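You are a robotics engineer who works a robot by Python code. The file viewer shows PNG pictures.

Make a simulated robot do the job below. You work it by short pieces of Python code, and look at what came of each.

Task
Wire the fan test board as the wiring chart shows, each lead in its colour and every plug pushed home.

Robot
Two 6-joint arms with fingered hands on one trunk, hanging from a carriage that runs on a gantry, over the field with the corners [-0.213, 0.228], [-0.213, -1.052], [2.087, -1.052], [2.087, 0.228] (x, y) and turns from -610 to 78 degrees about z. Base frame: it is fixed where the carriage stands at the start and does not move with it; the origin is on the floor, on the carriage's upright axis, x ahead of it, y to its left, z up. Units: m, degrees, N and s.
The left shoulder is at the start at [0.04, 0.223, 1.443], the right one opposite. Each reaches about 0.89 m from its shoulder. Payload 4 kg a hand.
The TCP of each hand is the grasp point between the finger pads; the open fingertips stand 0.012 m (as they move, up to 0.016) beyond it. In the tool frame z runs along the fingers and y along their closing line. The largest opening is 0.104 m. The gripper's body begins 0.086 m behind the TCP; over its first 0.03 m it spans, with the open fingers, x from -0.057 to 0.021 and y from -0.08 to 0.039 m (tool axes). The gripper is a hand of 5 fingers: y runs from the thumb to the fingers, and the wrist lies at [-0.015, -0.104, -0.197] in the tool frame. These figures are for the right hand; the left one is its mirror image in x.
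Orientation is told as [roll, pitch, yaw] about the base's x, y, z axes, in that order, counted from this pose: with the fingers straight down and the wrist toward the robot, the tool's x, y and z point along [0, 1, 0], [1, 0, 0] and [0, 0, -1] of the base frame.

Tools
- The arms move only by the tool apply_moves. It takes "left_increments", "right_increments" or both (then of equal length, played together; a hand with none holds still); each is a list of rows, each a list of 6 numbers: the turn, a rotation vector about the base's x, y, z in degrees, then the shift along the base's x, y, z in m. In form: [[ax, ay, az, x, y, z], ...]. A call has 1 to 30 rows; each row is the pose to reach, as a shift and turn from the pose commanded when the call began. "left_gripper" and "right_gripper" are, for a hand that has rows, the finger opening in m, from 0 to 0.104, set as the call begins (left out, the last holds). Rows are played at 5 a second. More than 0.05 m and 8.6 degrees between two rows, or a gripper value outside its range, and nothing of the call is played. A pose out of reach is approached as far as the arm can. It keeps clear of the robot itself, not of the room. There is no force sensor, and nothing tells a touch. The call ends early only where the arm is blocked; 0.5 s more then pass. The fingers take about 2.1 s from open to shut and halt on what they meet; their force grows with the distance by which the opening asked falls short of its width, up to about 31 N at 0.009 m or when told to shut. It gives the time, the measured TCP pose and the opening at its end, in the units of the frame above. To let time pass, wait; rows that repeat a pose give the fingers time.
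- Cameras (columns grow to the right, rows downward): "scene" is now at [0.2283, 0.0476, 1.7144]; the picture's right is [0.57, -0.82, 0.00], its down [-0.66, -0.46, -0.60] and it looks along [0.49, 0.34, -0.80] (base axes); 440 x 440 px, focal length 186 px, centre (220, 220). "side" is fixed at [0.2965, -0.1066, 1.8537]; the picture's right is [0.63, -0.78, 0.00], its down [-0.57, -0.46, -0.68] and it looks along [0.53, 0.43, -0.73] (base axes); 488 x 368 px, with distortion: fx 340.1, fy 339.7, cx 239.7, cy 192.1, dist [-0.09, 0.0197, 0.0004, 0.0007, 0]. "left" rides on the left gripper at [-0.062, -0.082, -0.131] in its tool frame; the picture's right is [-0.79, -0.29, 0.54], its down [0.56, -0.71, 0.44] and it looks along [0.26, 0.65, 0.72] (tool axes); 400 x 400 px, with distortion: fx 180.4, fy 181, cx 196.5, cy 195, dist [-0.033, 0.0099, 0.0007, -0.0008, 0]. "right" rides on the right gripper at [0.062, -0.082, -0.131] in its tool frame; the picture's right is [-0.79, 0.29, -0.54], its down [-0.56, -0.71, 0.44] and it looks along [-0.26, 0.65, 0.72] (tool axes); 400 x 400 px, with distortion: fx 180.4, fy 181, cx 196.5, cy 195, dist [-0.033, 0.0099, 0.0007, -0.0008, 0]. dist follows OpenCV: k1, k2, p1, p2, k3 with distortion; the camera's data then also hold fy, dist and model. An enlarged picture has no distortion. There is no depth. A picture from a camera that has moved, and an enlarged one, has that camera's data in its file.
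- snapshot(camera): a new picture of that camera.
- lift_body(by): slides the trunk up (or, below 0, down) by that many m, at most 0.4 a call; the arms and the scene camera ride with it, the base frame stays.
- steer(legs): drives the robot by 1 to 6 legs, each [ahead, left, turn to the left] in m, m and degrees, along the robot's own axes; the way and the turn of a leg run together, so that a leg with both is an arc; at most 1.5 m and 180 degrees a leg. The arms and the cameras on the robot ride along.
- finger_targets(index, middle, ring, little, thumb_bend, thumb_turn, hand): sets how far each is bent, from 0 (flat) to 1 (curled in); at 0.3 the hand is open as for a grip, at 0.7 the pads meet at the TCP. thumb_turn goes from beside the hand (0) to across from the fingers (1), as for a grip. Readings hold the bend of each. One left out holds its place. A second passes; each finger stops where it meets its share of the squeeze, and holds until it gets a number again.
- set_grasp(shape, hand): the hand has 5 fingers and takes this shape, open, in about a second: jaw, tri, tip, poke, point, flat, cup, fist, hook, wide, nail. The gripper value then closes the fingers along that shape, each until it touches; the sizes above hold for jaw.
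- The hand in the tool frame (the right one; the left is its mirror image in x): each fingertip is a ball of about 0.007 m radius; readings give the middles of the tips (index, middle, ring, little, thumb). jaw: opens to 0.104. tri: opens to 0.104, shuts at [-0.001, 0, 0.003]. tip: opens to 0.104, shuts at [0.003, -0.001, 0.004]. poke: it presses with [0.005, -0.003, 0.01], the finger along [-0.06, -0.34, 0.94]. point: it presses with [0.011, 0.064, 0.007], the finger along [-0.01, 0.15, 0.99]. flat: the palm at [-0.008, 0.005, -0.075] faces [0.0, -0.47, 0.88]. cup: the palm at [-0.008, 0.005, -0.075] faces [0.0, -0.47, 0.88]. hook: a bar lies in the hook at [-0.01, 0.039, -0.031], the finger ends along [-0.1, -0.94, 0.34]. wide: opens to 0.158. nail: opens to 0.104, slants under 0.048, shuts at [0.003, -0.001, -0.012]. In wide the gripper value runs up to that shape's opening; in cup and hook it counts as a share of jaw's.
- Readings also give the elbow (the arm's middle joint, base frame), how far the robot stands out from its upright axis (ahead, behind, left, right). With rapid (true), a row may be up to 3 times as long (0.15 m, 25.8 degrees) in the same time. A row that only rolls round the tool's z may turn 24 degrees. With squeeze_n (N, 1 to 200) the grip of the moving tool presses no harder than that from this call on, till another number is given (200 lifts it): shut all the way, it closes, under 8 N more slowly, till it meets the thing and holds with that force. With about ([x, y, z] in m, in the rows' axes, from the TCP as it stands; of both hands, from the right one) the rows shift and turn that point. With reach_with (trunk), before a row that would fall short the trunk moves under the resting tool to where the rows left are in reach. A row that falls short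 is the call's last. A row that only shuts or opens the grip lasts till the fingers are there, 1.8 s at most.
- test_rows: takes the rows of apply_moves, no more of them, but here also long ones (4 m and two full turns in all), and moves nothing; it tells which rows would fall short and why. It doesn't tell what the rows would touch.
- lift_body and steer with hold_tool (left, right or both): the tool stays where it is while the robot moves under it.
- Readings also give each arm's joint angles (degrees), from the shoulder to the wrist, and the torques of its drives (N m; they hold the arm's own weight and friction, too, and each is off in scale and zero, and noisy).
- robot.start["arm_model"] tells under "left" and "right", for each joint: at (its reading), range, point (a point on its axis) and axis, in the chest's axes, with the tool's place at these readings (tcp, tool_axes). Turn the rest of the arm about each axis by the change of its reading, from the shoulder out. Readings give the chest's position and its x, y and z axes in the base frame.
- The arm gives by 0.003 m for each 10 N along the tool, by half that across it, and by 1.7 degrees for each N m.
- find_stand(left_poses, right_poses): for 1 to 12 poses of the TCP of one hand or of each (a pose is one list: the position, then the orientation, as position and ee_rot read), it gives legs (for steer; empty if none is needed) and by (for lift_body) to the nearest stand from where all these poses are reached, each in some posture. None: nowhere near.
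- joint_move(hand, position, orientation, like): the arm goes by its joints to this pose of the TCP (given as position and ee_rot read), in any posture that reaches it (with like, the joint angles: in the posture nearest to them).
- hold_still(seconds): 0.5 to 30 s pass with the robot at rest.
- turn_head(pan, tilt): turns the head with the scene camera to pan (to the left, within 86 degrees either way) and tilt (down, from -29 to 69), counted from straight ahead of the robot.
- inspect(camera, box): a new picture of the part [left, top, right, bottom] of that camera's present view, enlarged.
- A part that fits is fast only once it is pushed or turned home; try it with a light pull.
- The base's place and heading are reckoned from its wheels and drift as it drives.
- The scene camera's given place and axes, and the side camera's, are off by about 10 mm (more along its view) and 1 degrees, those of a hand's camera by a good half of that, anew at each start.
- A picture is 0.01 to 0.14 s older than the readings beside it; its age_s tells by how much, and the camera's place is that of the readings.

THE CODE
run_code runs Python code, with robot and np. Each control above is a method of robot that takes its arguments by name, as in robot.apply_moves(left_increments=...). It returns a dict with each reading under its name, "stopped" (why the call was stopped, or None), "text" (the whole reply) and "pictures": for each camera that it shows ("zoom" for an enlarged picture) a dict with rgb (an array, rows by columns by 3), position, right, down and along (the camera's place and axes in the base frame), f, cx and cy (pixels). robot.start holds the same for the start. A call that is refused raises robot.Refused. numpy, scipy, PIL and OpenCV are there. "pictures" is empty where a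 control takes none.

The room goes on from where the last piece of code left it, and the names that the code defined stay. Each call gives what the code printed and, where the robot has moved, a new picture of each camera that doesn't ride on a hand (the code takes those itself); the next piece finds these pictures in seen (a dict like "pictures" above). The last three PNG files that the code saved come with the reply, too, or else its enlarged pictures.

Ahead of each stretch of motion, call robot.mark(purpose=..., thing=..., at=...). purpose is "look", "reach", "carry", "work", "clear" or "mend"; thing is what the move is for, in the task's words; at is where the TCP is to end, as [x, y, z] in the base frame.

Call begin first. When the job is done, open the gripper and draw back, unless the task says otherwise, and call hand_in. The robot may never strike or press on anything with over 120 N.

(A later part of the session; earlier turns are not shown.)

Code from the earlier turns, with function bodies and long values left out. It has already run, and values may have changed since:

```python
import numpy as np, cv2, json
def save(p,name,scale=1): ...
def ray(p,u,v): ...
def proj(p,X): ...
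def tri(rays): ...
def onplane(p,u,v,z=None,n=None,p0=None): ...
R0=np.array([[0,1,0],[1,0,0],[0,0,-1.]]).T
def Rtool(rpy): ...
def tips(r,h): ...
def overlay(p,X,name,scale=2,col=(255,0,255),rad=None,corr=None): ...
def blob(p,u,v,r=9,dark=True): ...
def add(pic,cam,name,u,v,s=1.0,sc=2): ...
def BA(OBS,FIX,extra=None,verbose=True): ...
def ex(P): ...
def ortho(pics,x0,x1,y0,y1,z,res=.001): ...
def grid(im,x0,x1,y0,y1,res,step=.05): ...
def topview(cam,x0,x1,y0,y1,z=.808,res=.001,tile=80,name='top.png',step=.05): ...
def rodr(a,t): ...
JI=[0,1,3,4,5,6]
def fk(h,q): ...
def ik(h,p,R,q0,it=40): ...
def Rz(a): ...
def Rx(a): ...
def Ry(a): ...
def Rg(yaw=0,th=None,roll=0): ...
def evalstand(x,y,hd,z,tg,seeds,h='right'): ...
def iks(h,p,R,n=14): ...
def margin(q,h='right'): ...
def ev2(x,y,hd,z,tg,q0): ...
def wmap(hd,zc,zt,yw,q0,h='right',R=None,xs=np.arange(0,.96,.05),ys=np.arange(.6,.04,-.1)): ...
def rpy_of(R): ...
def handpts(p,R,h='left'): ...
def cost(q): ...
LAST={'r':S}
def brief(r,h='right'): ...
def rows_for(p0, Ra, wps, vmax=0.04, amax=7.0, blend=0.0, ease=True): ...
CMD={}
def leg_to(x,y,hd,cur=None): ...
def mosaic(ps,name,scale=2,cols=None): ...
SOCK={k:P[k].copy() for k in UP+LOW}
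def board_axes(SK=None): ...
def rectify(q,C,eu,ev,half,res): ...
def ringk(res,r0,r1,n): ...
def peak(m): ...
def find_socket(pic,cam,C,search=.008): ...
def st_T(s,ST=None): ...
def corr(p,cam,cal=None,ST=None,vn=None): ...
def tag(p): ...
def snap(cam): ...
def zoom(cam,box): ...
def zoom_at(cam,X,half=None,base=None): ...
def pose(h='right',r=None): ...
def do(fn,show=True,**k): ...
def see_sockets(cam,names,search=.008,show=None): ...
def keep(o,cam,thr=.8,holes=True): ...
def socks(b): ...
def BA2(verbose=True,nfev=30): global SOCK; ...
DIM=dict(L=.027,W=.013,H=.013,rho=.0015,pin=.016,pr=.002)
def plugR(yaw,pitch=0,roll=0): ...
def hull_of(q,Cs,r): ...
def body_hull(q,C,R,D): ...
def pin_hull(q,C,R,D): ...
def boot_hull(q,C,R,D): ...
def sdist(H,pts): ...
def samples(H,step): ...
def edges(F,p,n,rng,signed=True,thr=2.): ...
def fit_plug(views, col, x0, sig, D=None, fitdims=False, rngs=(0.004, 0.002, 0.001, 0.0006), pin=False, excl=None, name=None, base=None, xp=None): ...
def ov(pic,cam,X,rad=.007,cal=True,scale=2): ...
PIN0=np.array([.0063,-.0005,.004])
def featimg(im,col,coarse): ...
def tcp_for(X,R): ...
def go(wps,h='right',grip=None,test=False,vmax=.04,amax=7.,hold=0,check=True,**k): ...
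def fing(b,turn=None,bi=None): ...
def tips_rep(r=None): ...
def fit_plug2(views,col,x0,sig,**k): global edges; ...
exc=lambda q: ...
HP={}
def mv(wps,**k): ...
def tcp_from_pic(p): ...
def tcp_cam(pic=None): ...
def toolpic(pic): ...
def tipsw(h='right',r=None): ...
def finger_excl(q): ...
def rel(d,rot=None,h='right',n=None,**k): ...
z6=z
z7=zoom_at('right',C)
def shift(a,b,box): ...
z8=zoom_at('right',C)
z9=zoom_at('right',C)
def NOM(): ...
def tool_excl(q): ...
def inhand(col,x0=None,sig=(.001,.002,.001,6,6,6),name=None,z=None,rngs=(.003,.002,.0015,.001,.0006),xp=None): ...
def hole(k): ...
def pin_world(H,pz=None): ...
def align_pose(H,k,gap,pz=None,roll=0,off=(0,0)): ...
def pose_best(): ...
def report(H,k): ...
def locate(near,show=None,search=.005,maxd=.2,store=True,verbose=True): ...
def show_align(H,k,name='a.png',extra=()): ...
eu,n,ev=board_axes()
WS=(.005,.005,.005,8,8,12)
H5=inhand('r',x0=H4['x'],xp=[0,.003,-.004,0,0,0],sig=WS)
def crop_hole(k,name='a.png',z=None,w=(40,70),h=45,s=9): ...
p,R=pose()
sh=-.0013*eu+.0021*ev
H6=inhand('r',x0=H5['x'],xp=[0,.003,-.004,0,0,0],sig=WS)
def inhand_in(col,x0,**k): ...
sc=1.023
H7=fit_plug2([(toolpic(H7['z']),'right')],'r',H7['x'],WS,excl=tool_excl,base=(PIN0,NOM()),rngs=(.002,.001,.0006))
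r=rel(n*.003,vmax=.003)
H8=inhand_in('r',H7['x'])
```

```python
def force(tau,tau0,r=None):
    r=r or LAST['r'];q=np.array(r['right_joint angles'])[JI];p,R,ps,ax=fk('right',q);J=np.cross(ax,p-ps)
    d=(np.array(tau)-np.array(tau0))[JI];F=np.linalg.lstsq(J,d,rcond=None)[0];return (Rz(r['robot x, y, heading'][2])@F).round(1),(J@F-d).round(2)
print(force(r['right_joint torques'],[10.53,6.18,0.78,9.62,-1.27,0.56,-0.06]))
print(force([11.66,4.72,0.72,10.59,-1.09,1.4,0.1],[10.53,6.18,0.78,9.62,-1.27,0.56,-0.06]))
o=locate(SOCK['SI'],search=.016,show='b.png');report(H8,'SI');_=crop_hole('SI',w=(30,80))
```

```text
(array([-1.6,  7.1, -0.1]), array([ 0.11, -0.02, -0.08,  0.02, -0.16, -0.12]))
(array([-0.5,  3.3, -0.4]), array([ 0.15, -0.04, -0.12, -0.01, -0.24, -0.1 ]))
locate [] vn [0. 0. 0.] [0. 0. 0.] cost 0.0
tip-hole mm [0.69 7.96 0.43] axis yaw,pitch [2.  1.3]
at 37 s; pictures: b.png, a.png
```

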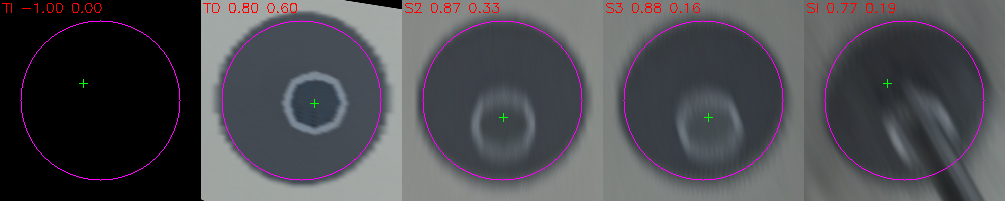

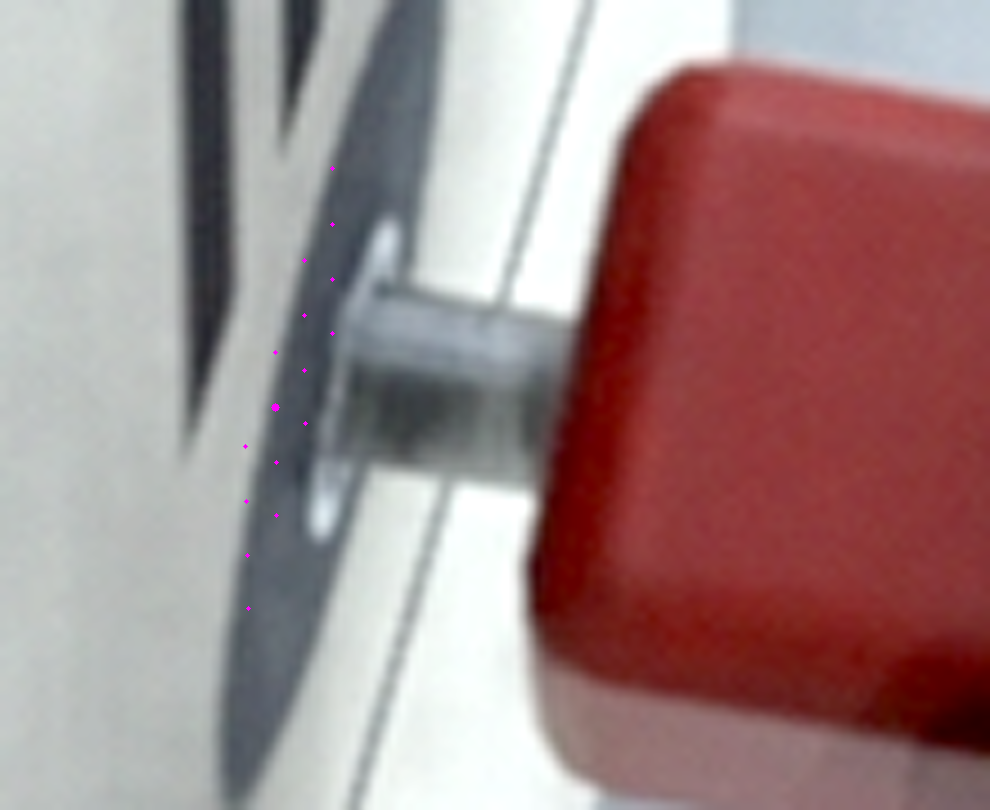

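```python
for nm,zz in(('z6',z6),('z7',z7),('z8',z8),('z9',z9)):
    T=np.array([[.0068,.0187,.004]]*4+[[.006,-.0205,.0032]]) if nm!='z9' else np.array([[.0066,.01,.0037]]*4+[[.0042,-.0118,.005]])
    ex_=lambda q:[hull_of(q,np.array([T[4],T[4]+[0,-.011,-.012],T[4]+[0,-.019,-.03]]),np.array([.008,.0112,.013]))]
    x0=[0,.003,-.006,0,0,0] if nm!='z9' else [0,.003,-.006,5,0,-7]
    F=fit_plug2([(toolpic(zz),'right')],'r',x0,[.005,.005,.005,8,.2,.2 if nm!='z9' else 8],pin=False,excl=ex_,base=(PIN0,NOM()),rngs=(.003,.002,.0015,.001,.0006))
    print(nm,(F['x'][:3]*1000).round(2),F['x'][3:].round(1),F['rr'],tcp_cam(zz)[0].round(4))
mosaic([z6,z7,z8,z9],'a.png',1.6,2)
```

```text
z6 [ 0.93  2.52 -5.15] [ 0.  0. -0.] [(85, 0, 0.029)] [1.2611 0.3833 0.8111]
z7 [ 0.51  2.24 -4.73] [-0.4  0.  -0. ] [(74, 0, 0.027)] [1.2603 0.3827 0.8112]
z8 [ 1.55  2.61 -4.53] [-0.4  0.   0. ] [(90, 0, 0.025)] [1.26   0.3804 0.8106]
z9 [ 1.    3.02 -5.93] [ 4.8  0.  -8.3] [(56, 0, 0.021)] [1.2615 0.3831 0.8134]
at 37 s; pictures: a.png
```

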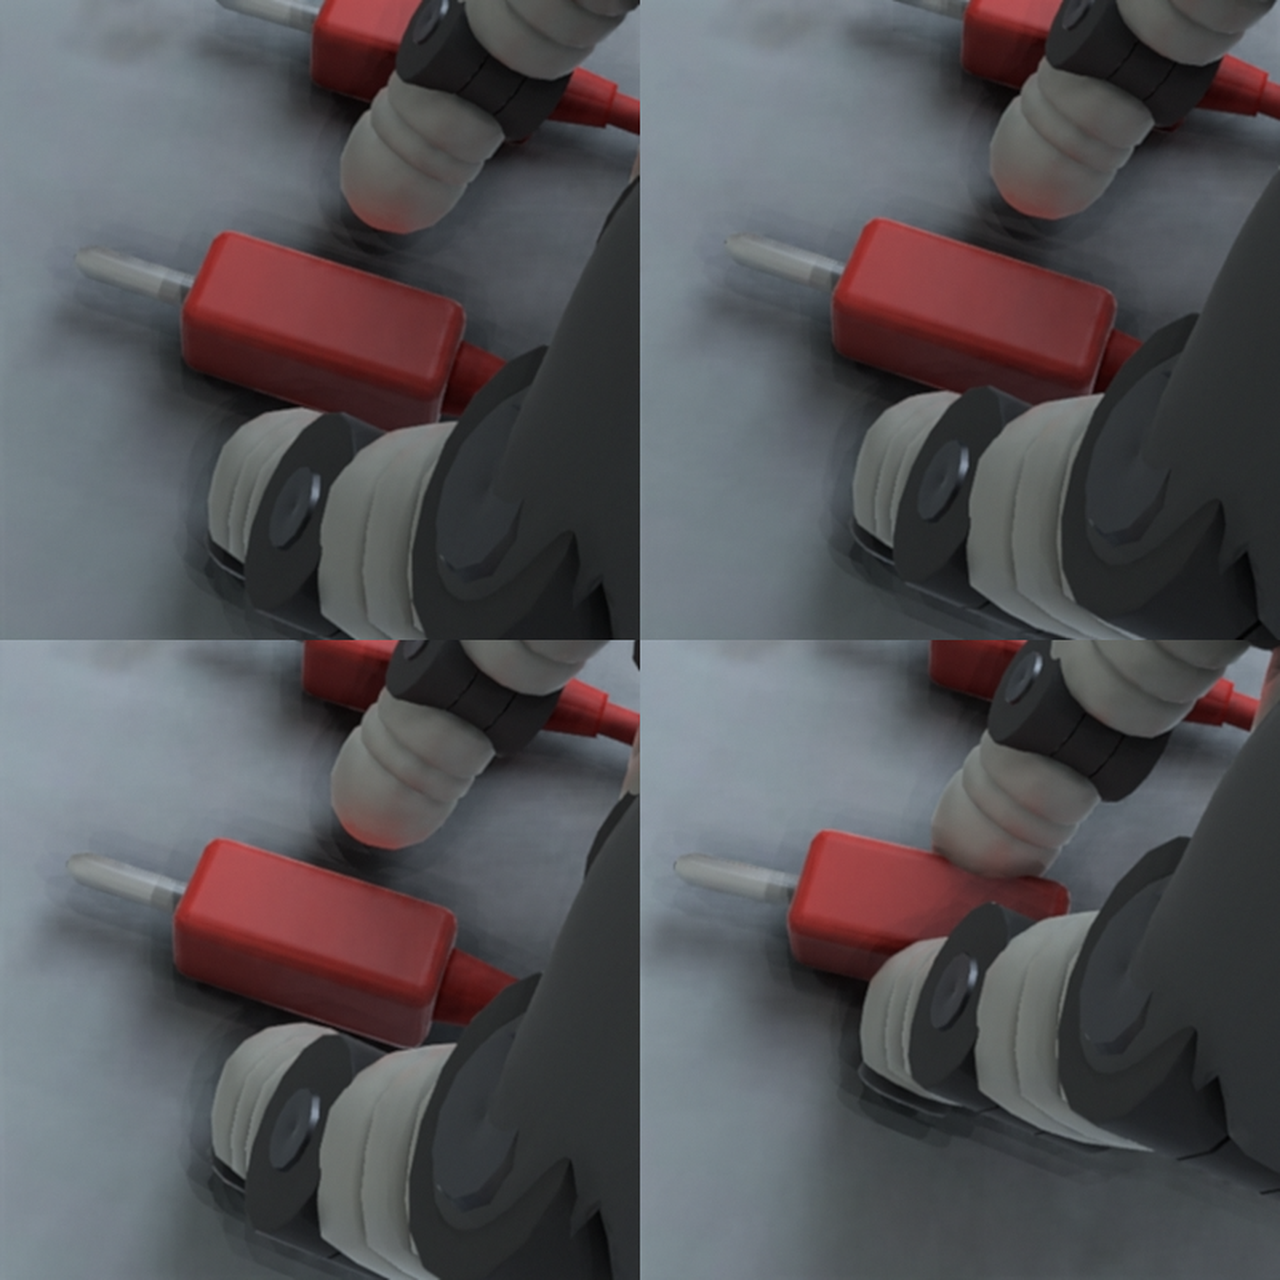

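```python
robot.mark(purpose='mend',thing='red plug in SWITCH IN, firmer grip',at=(SOCK['SI']+[0,-.03,0]).round(3).tolist())
p,R=pose();CMD['right']=(p,R)
r=go([(p-n*.005,R,.005)],grip=.02,hold=2);print(r['right_shape'],r['right_bend'],r['right_fingertips'],r['right_joint torques'])
o=locate(SOCK['SI'],search=.012);z=zoom('right',[142,201,209,268])
mosaic([ov(z,'right',tipsw()[[0,4]]),crop_hole('SI',None,w=(30,80))],'a.png',.9)
```

```text
t 38.3 stop None [1.2855, 0.4992, 0.8718] [29.3, -0.3, -6.9] w 0.0193 q [26.0, 24.0, 0.0, 49.0, -16.0, -44.0, 98.0] base [0.5717, 0.0447, 77.4] 1.3611
  off mm [-1.6  6.7  1.7] deg [0.42 0.15 0.2 ] rows 5
tip [0.61, 0.93, 0.95, 0.96, 0.63, 1.0] [[0.0071, 0.0178, 0.0043], [-0.0101, -0.003, -0.0471], [-0.0259, -0.0071, -0.0547], [-0.0419, -0.0093, -0.0615], [-0.0002, -0.0183, 0.0039]] [10.6, 6.3, 0.85, 9.47, -1.21, 0.4, -0.09]
locate ['S2', 'S3'] vn [ 0.01 -0.02  0.01] [-1.2   0.14  1.44] cost 1.6
at 38 s; pictures: scene, side, a.png
```

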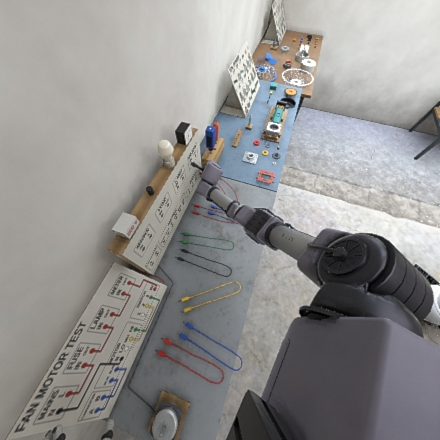

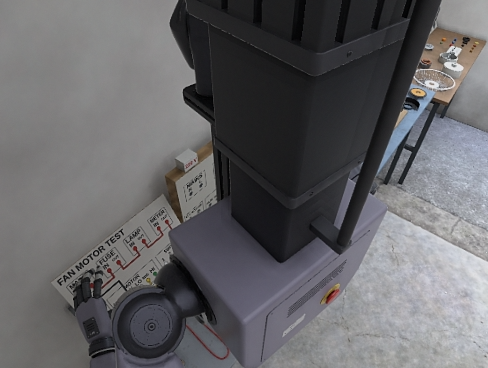

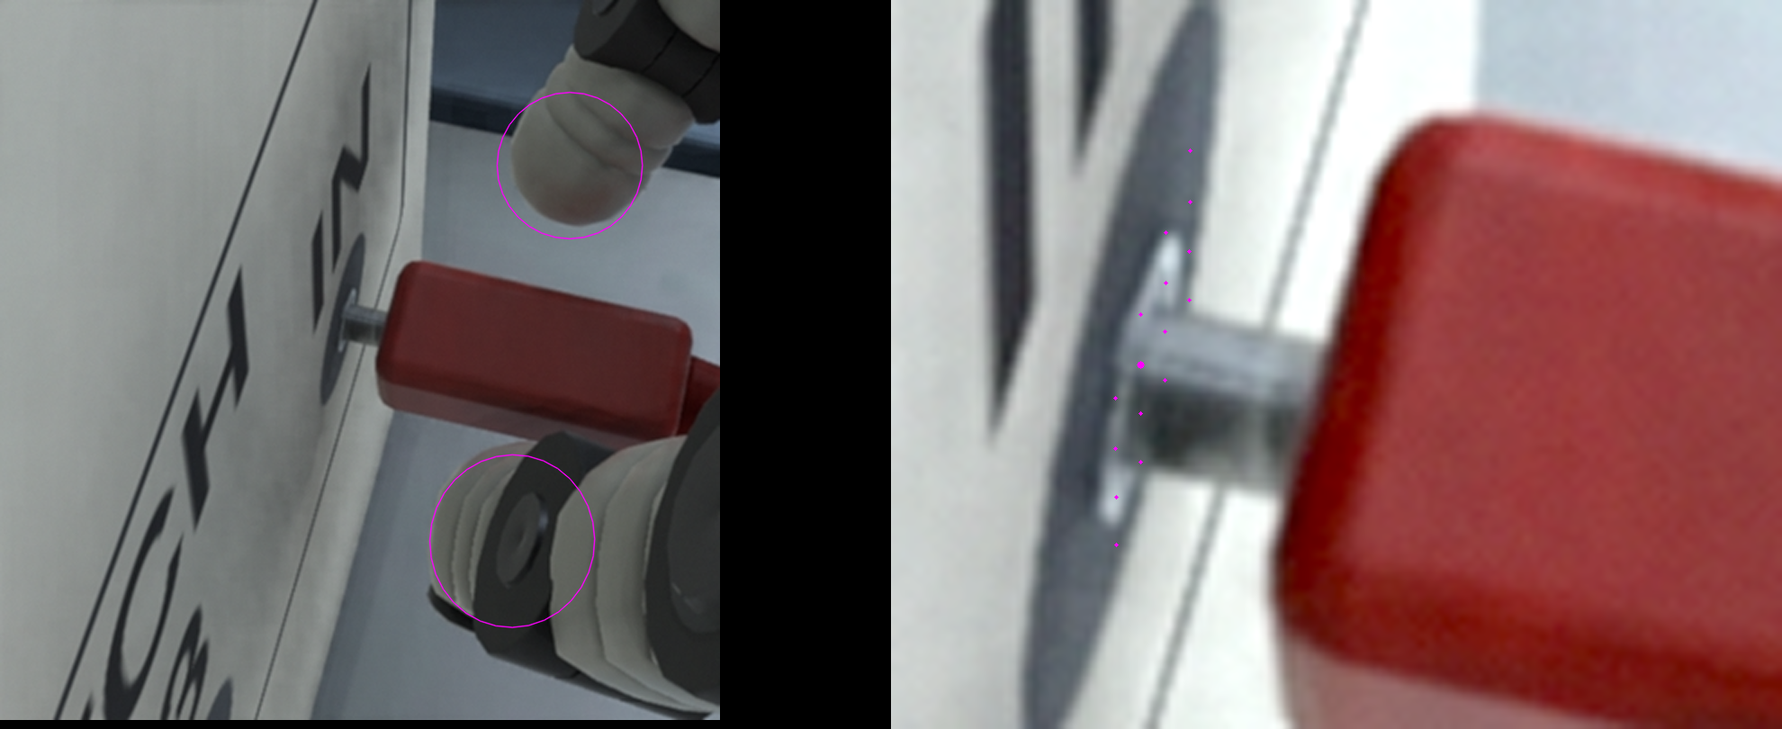

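```python
SK=14.6;RSK=Rz(-SK);TH=34;PIN0=np.array([.0033,-.0005,.004])
def Rg(yaw=0,th=None,roll=0): return Rz(yaw)@Ry(roll)@Rx(TH if th is None else th)@R0@RSK.T
def NOM(): return Rg().T
print(Rg()@np.array([.252,.968,0]))
HP['pose']=tcp_cam(z);Cw=hole('SI')-n*(.0042+.0138)
F=fit_plug2([(z,'right')],'r',np.r_[Cw,1,0,-14],[.003,.003,.003,5,5,8],excl=exc,rngs=(.003,.002,.0015,.001,.0006),name='b.png');print(F['x'].round(4),F['rr'],((F['C']-hole('SI'))*1000).round(1),((tipsw()[[0,4]]-F['C'])@F['R']*1000).round(1))
Rn=Rg(0,roll=F['x'][5]*.6);G=F['C']+F['R']@[0,-.0045,.001]
print(rpy_of(Rn).round(1),tcp_for(G,Rn)-HP['pose'][0],'cam gap',(SOCK['SI']-(tcp_for(G,Rn)+Rn@[.065,-.087,-.139]))@n)
```

```text
[ 1.00026396e+00 -1.16419937e-04 -7.85262392e-05]
[  1.286    0.5074   0.8634  -0.5386   0.9962 -13.0871] [(68, 0, 0.019)] [ -0.1 -17.9  -1.2] [[ 18.8   0.8   3.3]
 [-17.6  -1.8   8.4]]
[ 34.8   0.4 -12.1] [ 0.00034023 -0.00390151 -0.00541234] cam gap 0.03501668720221125
at 38 s; pictures: b.png
```

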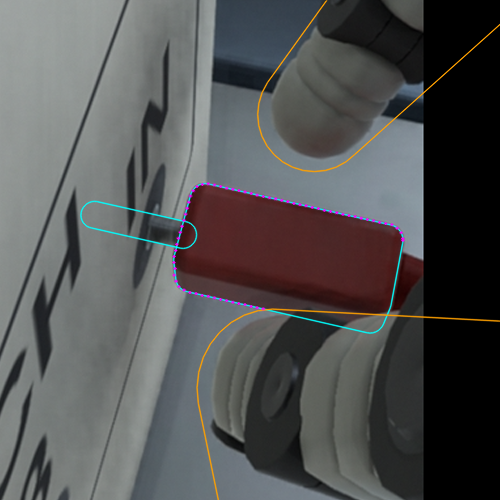

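```python
Rn=Rg(0,roll=-10);G=F['C']+F['R']@[0,-.0045,.002]
r=mv([(tcp_for(G,Rn),Rn)],vmax=.005)
tau0=r['right_joint torques']
def shut(w=0.):
    r=do('apply_moves',show=False,right_increments=[[0]*6],right_gripper=w);f=r['right_fingertips'];print('t',r['time'],'w',r['right_gripper_width'],r['right_bend'],f[0],f[4],r['right_position'],r['stopped']);return r
r=shut()
H9=inhand_in('r',[0,.0045,-.002,0,0,-3]);v1=H9['vis'][0]
robot.mark(purpose='work',thing='red plug home in SWITCH IN',at=(SOCK['SI']+[0,-.025,0]).round(3).tolist())
r=rel(n*.011,vmax=.004);print(force(r['right_joint torques'],tau0),r['right_gripper_width'])
H10=inhand_in('r',H9['x']);mosaic([v1,H10['vis'][0]],'a.png',1.5)
```

```text
t 39.4 stop None [1.2849, 0.4937, 0.8673] [35.2, -1.4, -12.0] w 0.0194 q [23.0, 23.0, 0.0, 49.0, -24.0, -41.0, 112.0] base [0.5717, 0.0447, 77.4] 1.3611
  off mm [-1.3 -2.3  0.6] deg [0.02 0.28 0.05] rows 3
t 40.5 w 0.0103 [0.7, 0.94, 0.96, 0.98, 0.65, 1.0] [0.0061, 0.0076, 0.0031] [-0.0011, -0.0121, 0.0012] [1.2854, 0.4941, 0.8677] None
inhand [ 0.44  4.43 -2.32] [ 0.2  1.1 -3.1] [(69, 0, 0.034)]
t 42.1 stop None [1.2872, 0.4972, 0.8662] [34.7, -1.5, -12.5] w 0.0074 q [25.0, 23.0, 0.0, 46.0, -25.0, -40.0, 112.0] base [0.5717, 0.0446, 77.4] 1.3605
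  off mm [ 1.8 -7.9 -1.5] deg [-0.49  0.11 -0.41] rows 5
(array([-2.6,  8. ,  0.3]), array([ 0.31, -0.11, -0.2 , -0.01, -0.63,  0.04])) 0.0074
inhand [-0.14  1.5  -2.04] [ 4.4  2.8 -8.3] [(66, 0, 0.031)]
at 42 s; pictures: scene, side, a.png
```

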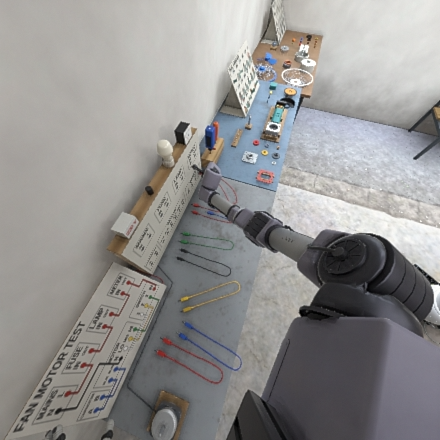

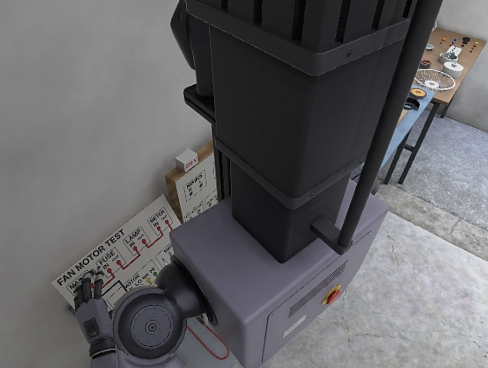

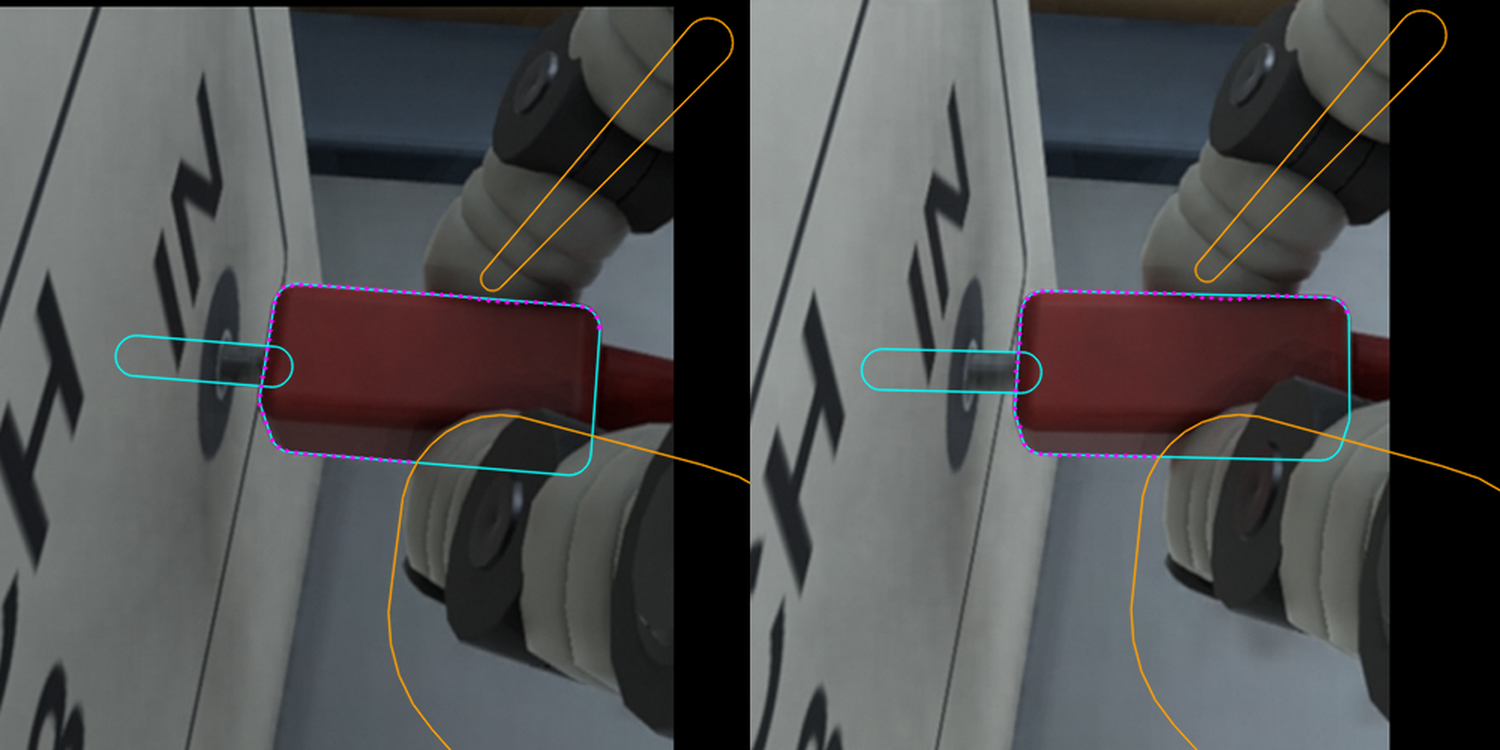

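```python
LOG=[]
_do=do
def do(fn,show=True,**k):
    r=_do(fn,show,**k);LOG.append((fn,k,{a:b for a,b in r.items() if a not in('pictures','text')}));return r
def fkw(r):
    q=np.array(r['right_joint angles'])[JI];p,R,_,_=fk('right',q);return Rz(r['robot x, y, heading'][2])@p+r['chest position']
ra=LAST['r']
robot.mark(purpose='mend',thing='red plug in SWITCH IN, tips behind its body',at=(SOCK['SI']+[0,-.045,0]).round(3).tolist())
p,R=pose();CMD['right']=(p,R)
r=go([(p-n*.008,R,.006),(p-n*.0085,R,.0002),(p-n*.027,R,.008)],grip=.019)
print(((fkw(r)-fkw(ra))*1000).round(1),((np.array(r['right_position'])-ra['right_position'])*1000).round(1),r['right_joint torques'])
o=locate(SOCK['SI'],search=.012);z=zoom('right',[135,201,202,268]);HP['pose']=tcp_cam(z)
F=fit_plug2([(z,'right')],'r',np.r_[Cw,1,0,-14],[.003,.003,.003,5,5,8],excl=exc,rngs=(.003,.002,.0015,.001,.0006));print(F['x'].round(4),F['rr'],((F['C']-hole('SI'))*1000).round(1),((tipsw()[[0,4]]-F['C'])@F['R']*1000).round(1))
mosaic([ov(z,'right',tipsw()[[0,4]]),crop_hole('SI',None,w=(30,80))],'a.png',.9)
```

```text
t 44.0 stop None [1.286, 0.48, 0.8662] [35.2, -1.5, -12.1] w 0.0212 q [20.0, 24.0, 0.0, 53.0, -22.0, -42.0, 112.0] base [0.5717, 0.0447, 77.4] 1.361
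  off mm [-1.3  9.8  0. ] deg [ 0.49 -0.11  0.41] rows 8
[ -1.4 -18.7   0.3] [ -1.2 -17.2   0. ] [9.41, 6.62, 0.76, 9.53, -1.12, 0.25, -0.14]
locate ['S2', 'S3', 'TO'] vn [-0.03  0.04  0.02] [-1.13  0.64 -0.96] cost 2.4
[  1.286    0.5072   0.864   -0.5037   0.6583 -16.1368] [(83, 0, 0.008)] [ -0.1 -18.   -0.7] [[ 18.9 -19.3  -0.7]
 [-14.1 -19.5   5.5]]
at 44 s; pictures: scene, side, a.png
```

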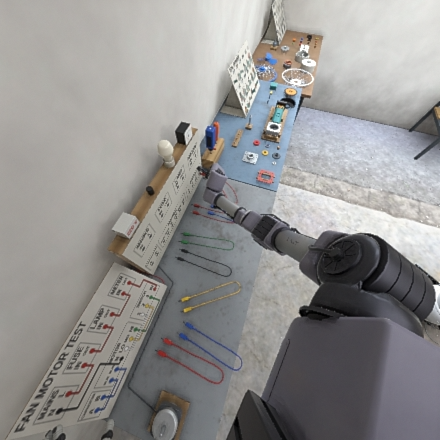

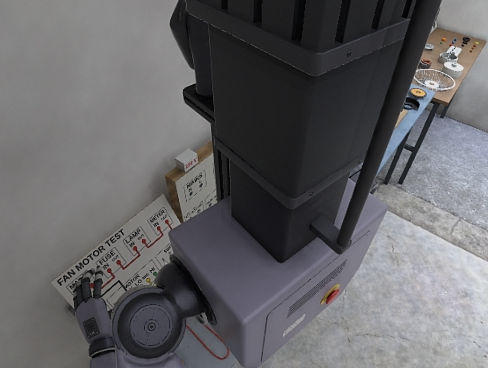

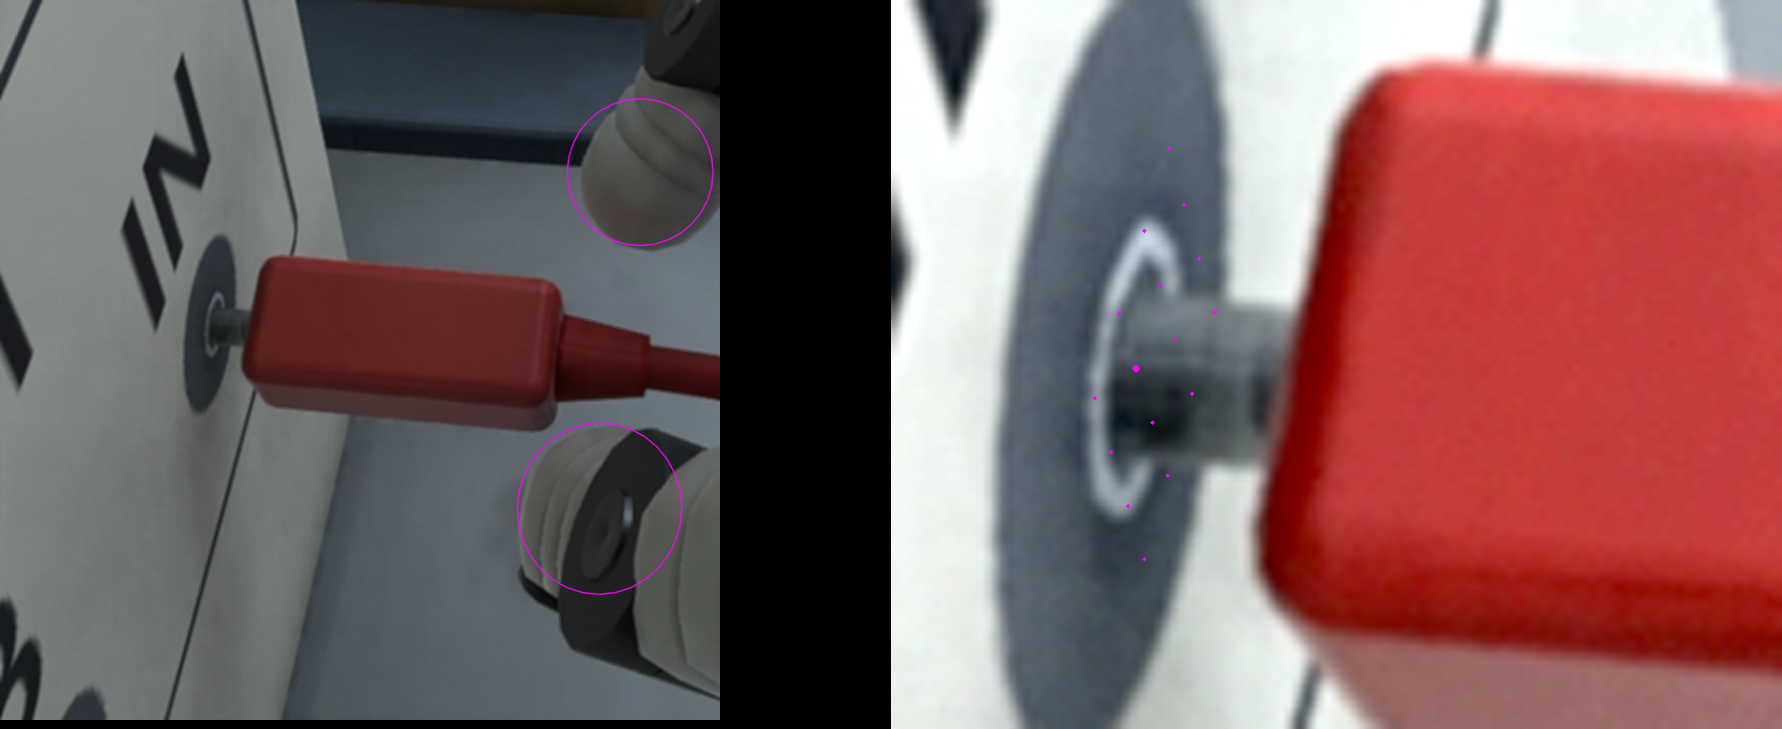

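```python
p,R=pose();CMD['right']=(p,R)
r=go([(p-n*.0015-ev*.0015-eu*.001,R,.003)],grip=.003,hold=3);tau0=r['right_joint torques'];print(r['right_fingertips'][0],r['right_fingertips'][4])
za=zoom('right',[135,201,202,268])
robot.mark(purpose='work',thing='red plug home in SWITCH IN',at=(SOCK['SI']+[0,-.04,0]).round(3).tolist())
r=rel(n*.018,vmax=.005);print(force(r['right_joint torques'],tau0),r['right_gripper_width'])
zb=zoom('right',[135,201,202,268]);mosaic([za,zb],'a.png',2)
```

```text
t 46.5 stop None [1.2862, 0.4785, 0.8666] [35.2, -1.5, -12.2] w 0.001 q [19.0, 24.0, 0.0, 54.0, -22.0, -42.0, 112.0] base [0.5717, 0.0447, 77.4] 1.361
  off mm [1.2 0.  1.9] deg [ 0.  -0.  -0.1] rows 6
[0.006, 0.0058, 0.004] [-0.0006, -0.0091, 0.0036]
t 48.1 stop None [1.2876, 0.4874, 0.8649] [34.6, -1.7, -12.3] w 0.0019 q [22.0, 23.0, 0.0, 50.0, -24.0, -41.0, 112.0] base [0.5717, 0.0447, 77.4] 1.3617
  off mm [ 1.4 -9.1 -1.7] deg [-0.63 -0.07 -0.12] rows 6
(array([-7. ,  4.4,  6.3]), array([ 0.37, -0.16, -0.28, -0.31, -0.69, -0.2 ])) 0.0019
at 48 s; pictures: scene, side, a.png
```

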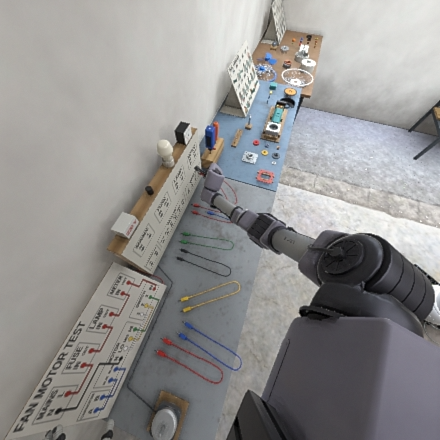

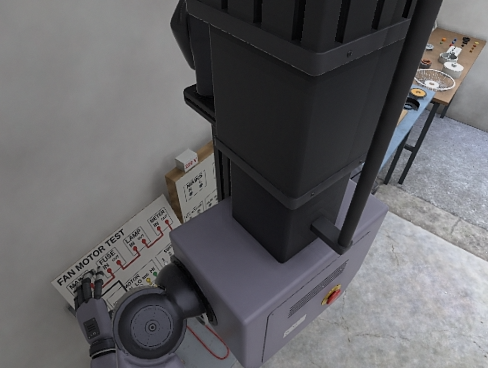

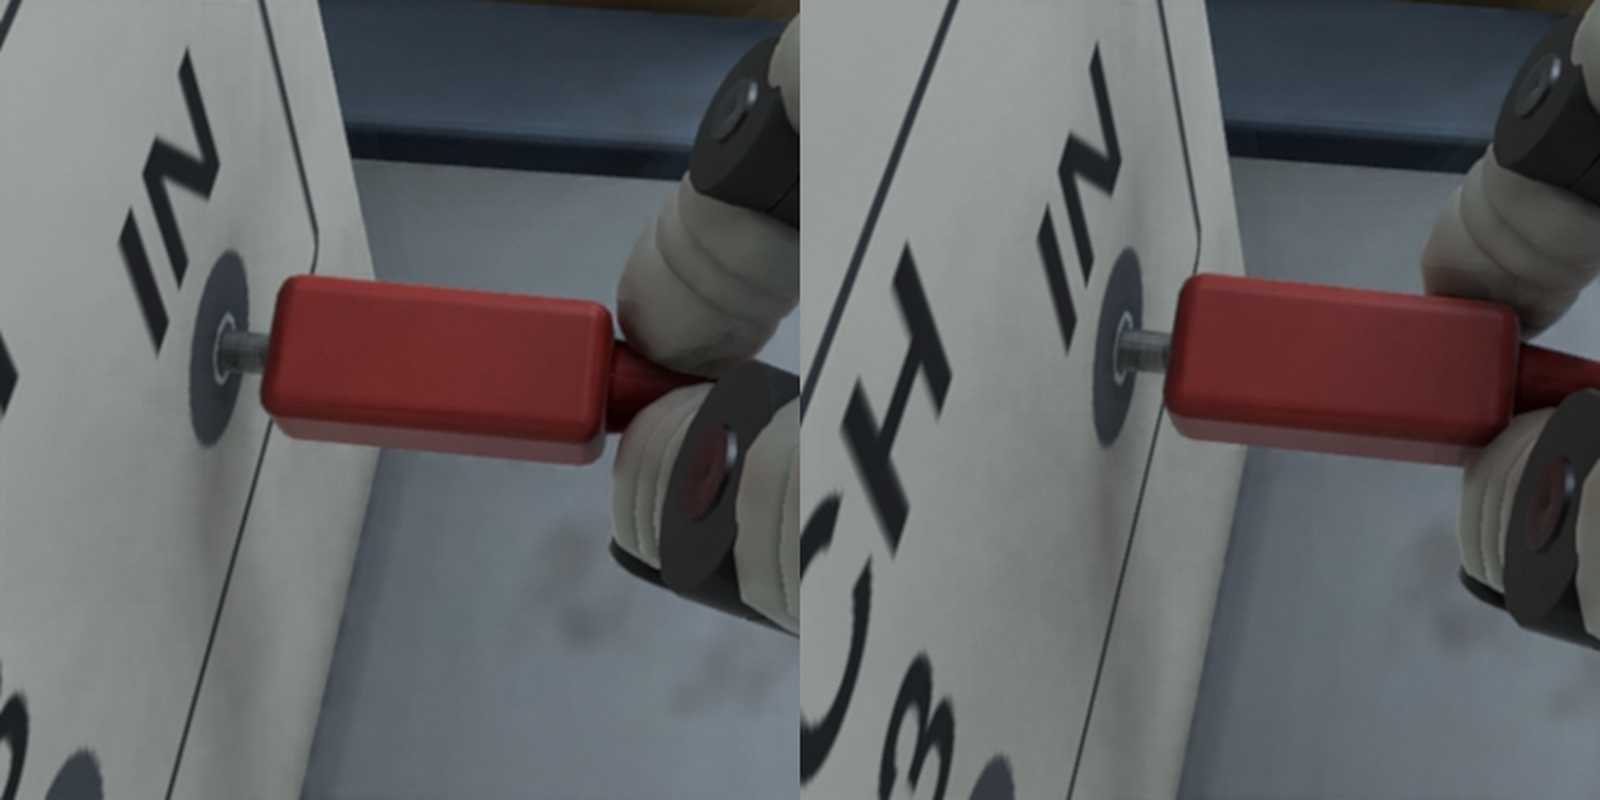

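```python
robot.mark(purpose='mend',thing='red plug in SWITCH IN, tips behind its body',at=(SOCK['SI']+[0,-.045,0]).round(3).tolist())
p,R=pose();CMD['right']=(p,R)
r=go([(p-n*.012,R,.006),(p-n*.019,R,.004),(p-n*.019+ev*.0035,R,.003)],grip=.012)
r=shut();tau0=r['right_joint torques']
za=zoom('right',[135,201,202,268])
robot.mark(purpose='work',thing='red plug home in SWITCH IN',at=(SOCK['SI']+[0,-.04,0]).round(3).tolist())
r=rel(n*.018,vmax=.005);print(force(r['right_joint torques'],tau0),r['right_gripper_width'],r['right_fingertips'][0],r['right_fingertips'][4])
zb=zoom('right',[135,201,202,268]);mosaic([za,zb],'a.png',2)
```

```text
t 49.7 stop None [1.2863, 0.4762, 0.8691] [35.2, -1.5, -12.0] w 0.013 q [19.0, 24.0, 0.0, 55.0, -21.0, -43.0, 112.0] base [0.5717, 0.0447, 77.4] 1.3604
  off mm [-1.3  7.8  0.7] deg [0.63 0.07 0.32] rows 7
t 50.8 w 0.0 [0.7, 0.94, 0.96, 0.97, 0.7, 1.0] [0.0063, 0.0049, 0.0039] [-0.0009, -0.0078, 0.0031] [1.2863, 0.4764, 0.8691] None
t 52.3 stop None [1.2874, 0.4818, 0.8674] [34.3, -1.6, -12.5] w 0.0 q [22.0, 24.0, 0.0, 51.0, -23.0, -43.0, 111.0] base [0.5717, 0.0445, 77.3] 1.3606
  off mm [  1.1 -12.6  -1.7] deg [-0.8   0.07 -0.42] rows 6
(array([-2.6, 12.8,  1.2]), array([ 0.52, -0.21, -0.33, -0.16, -1.04, -0.12])) 0.0 [0.0063, 0.0049, 0.0039] [-0.004, -0.0071, 0.0033]
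at 52 s; pictures: scene, side, a.png
```

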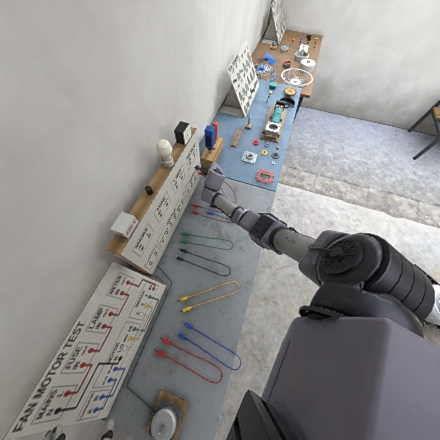

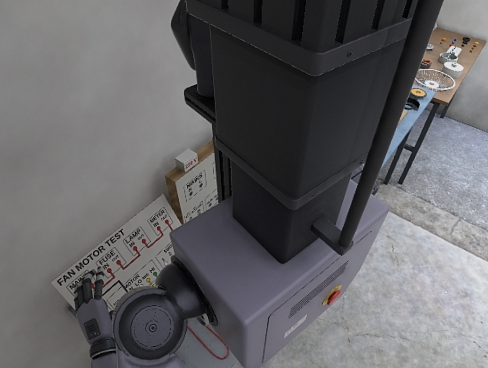

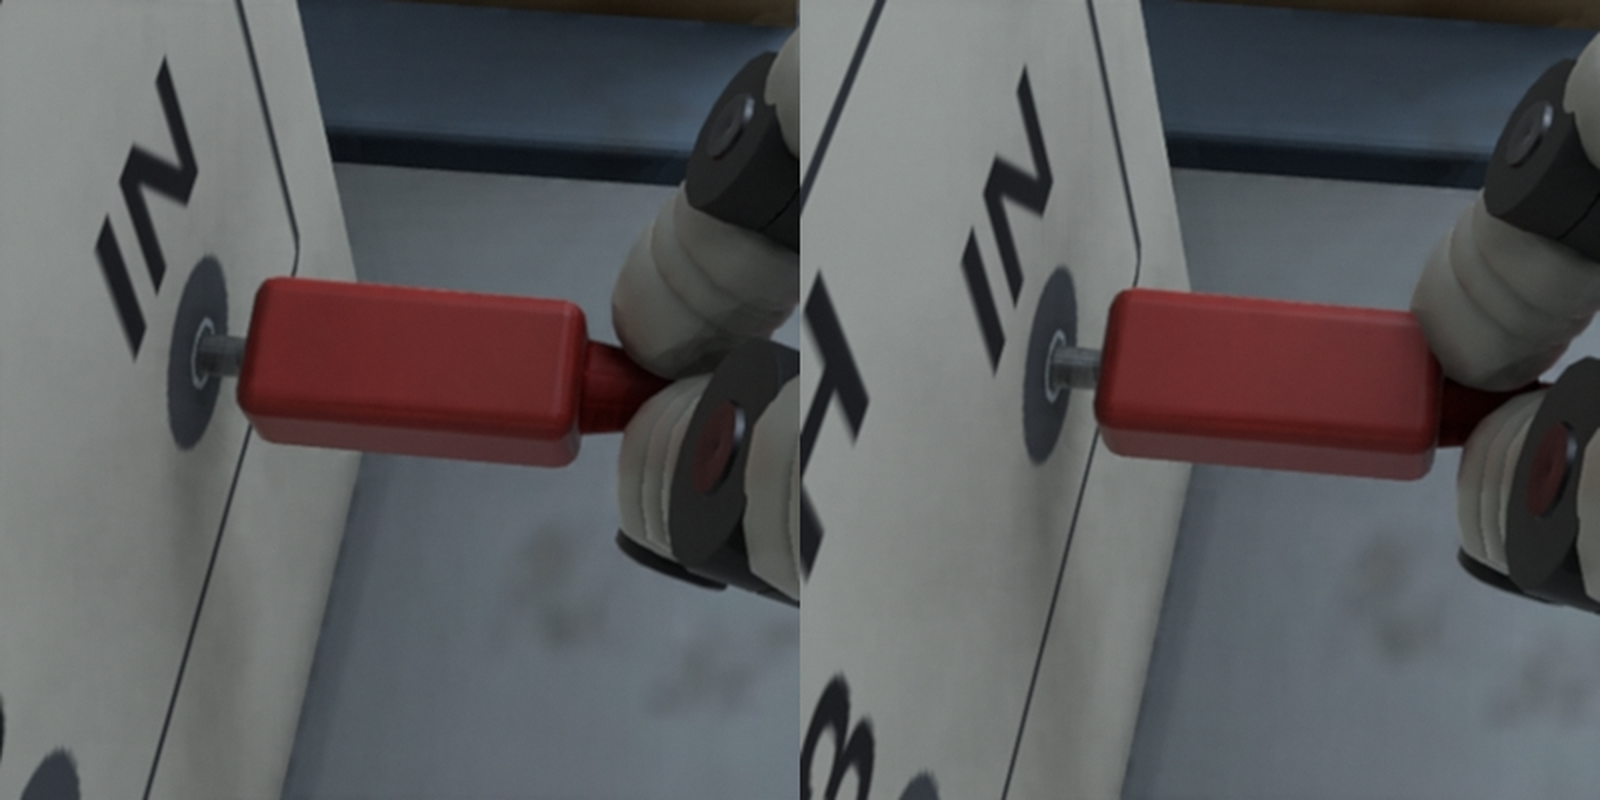

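```python
r=rel(n*.011,vmax=.004);print(force(r['right_joint torques'],tau0),r['right_gripper_width'],r['right_fingertips'][0],r['right_fingertips'][4])
zc=zoom('right',[135,201,202,268]);mosaic([zb,zc],'a.png',2)
```

```text
t 53.8 stop None [1.288, 0.4912, 0.8669] [34.2, -1.6, -12.4] w 0.0 q [24.0, 23.0, 0.0, 48.0, -24.0, -42.0, 112.0] base [0.5717, 0.0447, 77.4] 1.3607
  off mm [ 0.6 -1.6 -0.5] deg [-0.1   0.02  0.1 ] rows 5
(array([-2.1, 15.3, -1.6]), array([ 0.46, -0.18, -0.33, -0.18, -0.86, -0.17])) 0.0 [0.0054, 0.0073, 0.0049] [-0.01, -0.0073, 0.0018]
at 54 s; pictures: scene, side, a.png
```

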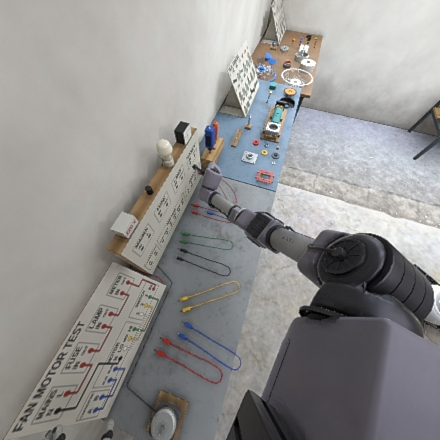

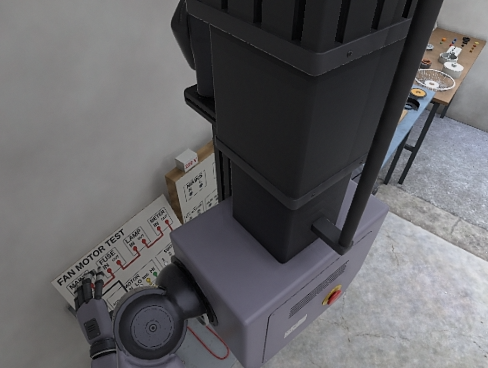

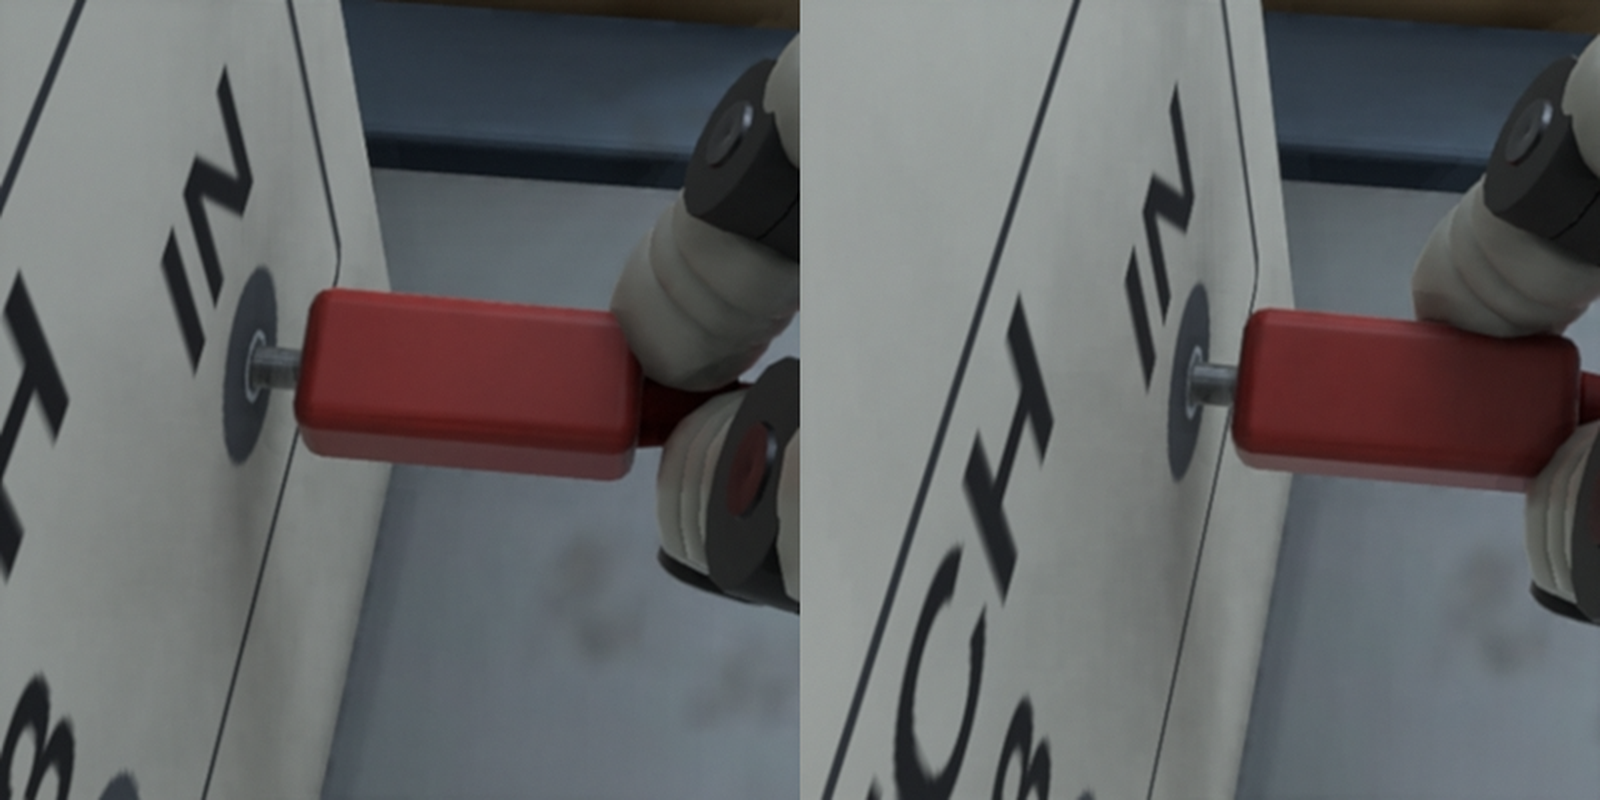

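```python
robot.mark(purpose='work',thing='light pull on the red plug in SWITCH IN',at=(SOCK['SI']+[0,-.035,0]).round(3).tolist())
p,R=pose();CMD['right']=(p,R)
r=go([(p-n*.0135-ev*.001,R,.006)],grip=.017,hold=1)
r=shut();tau0=r['right_joint torques'];za=zoom('right',[135,201,202,268]);Ha=inhand_in('r',[0,.006,-.004,0,0,-6])
r=rel(-n*.006,vmax=.003);print(force(r['right_joint torques'],tau0),r['right_gripper_width'],r['right_fingertips'][0],r['right_fingertips'][4])
zb=zoom('right',[135,201,202,268]);mosaic([za,zb],'a.png',2);Hb=inhand_in('r',Ha['x'])
```

```text
t 55.4 stop None [1.2843, 0.4906, 0.8677] [35.1, -1.5, -11.9] w 0.0164 q [22.0, 23.0, 0.0, 50.0, -23.0, -41.0, 112.0] base [0.5717, 0.0447, 77.4] 1.3614
  off mm [-3.7 12.9  1.8] deg [ 0.9  -0.09  0.52] rows 5
t 56.7 w 0.0067 [0.7, 0.97, 0.98, 0.99, 0.68, 1.0] [0.0063, 0.0091, 0.003] [-0.0029, -0.0092, 0.0021] [1.2849, 0.4931, 0.8682] None
inhand [ 1.78  6.27 -3.78] [  2.8   0.7 -10.4] [(68, 0, 0.04)]
t 58.2 stop None [1.2846, 0.4853, 0.8672] [35.2, -1.4, -12.2] w 0.0064 q [21.0, 24.0, 0.0, 52.0, -22.0, -42.0, 112.0] base [0.5717, 0.0447, 77.4] 1.3614
  off mm [-0.3 -1.8 -1. ] deg [-0.1   0.02  0.1 ] rows 4
(array([-2. , -1.8,  3.2]), array([ 0.26, -0.14, -0.2 , -0.34, -0.5 , -0.12])) 0.0064 [0.006, 0.0078, 0.0023] [-0.009, -0.0051, 0.0]
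inhand [ 2.44  6.51 -4.95] [10.8 -2.2 -1.5] [(65, 0, 0.037)]
at 59 s; pictures: scene, side, a.png
```

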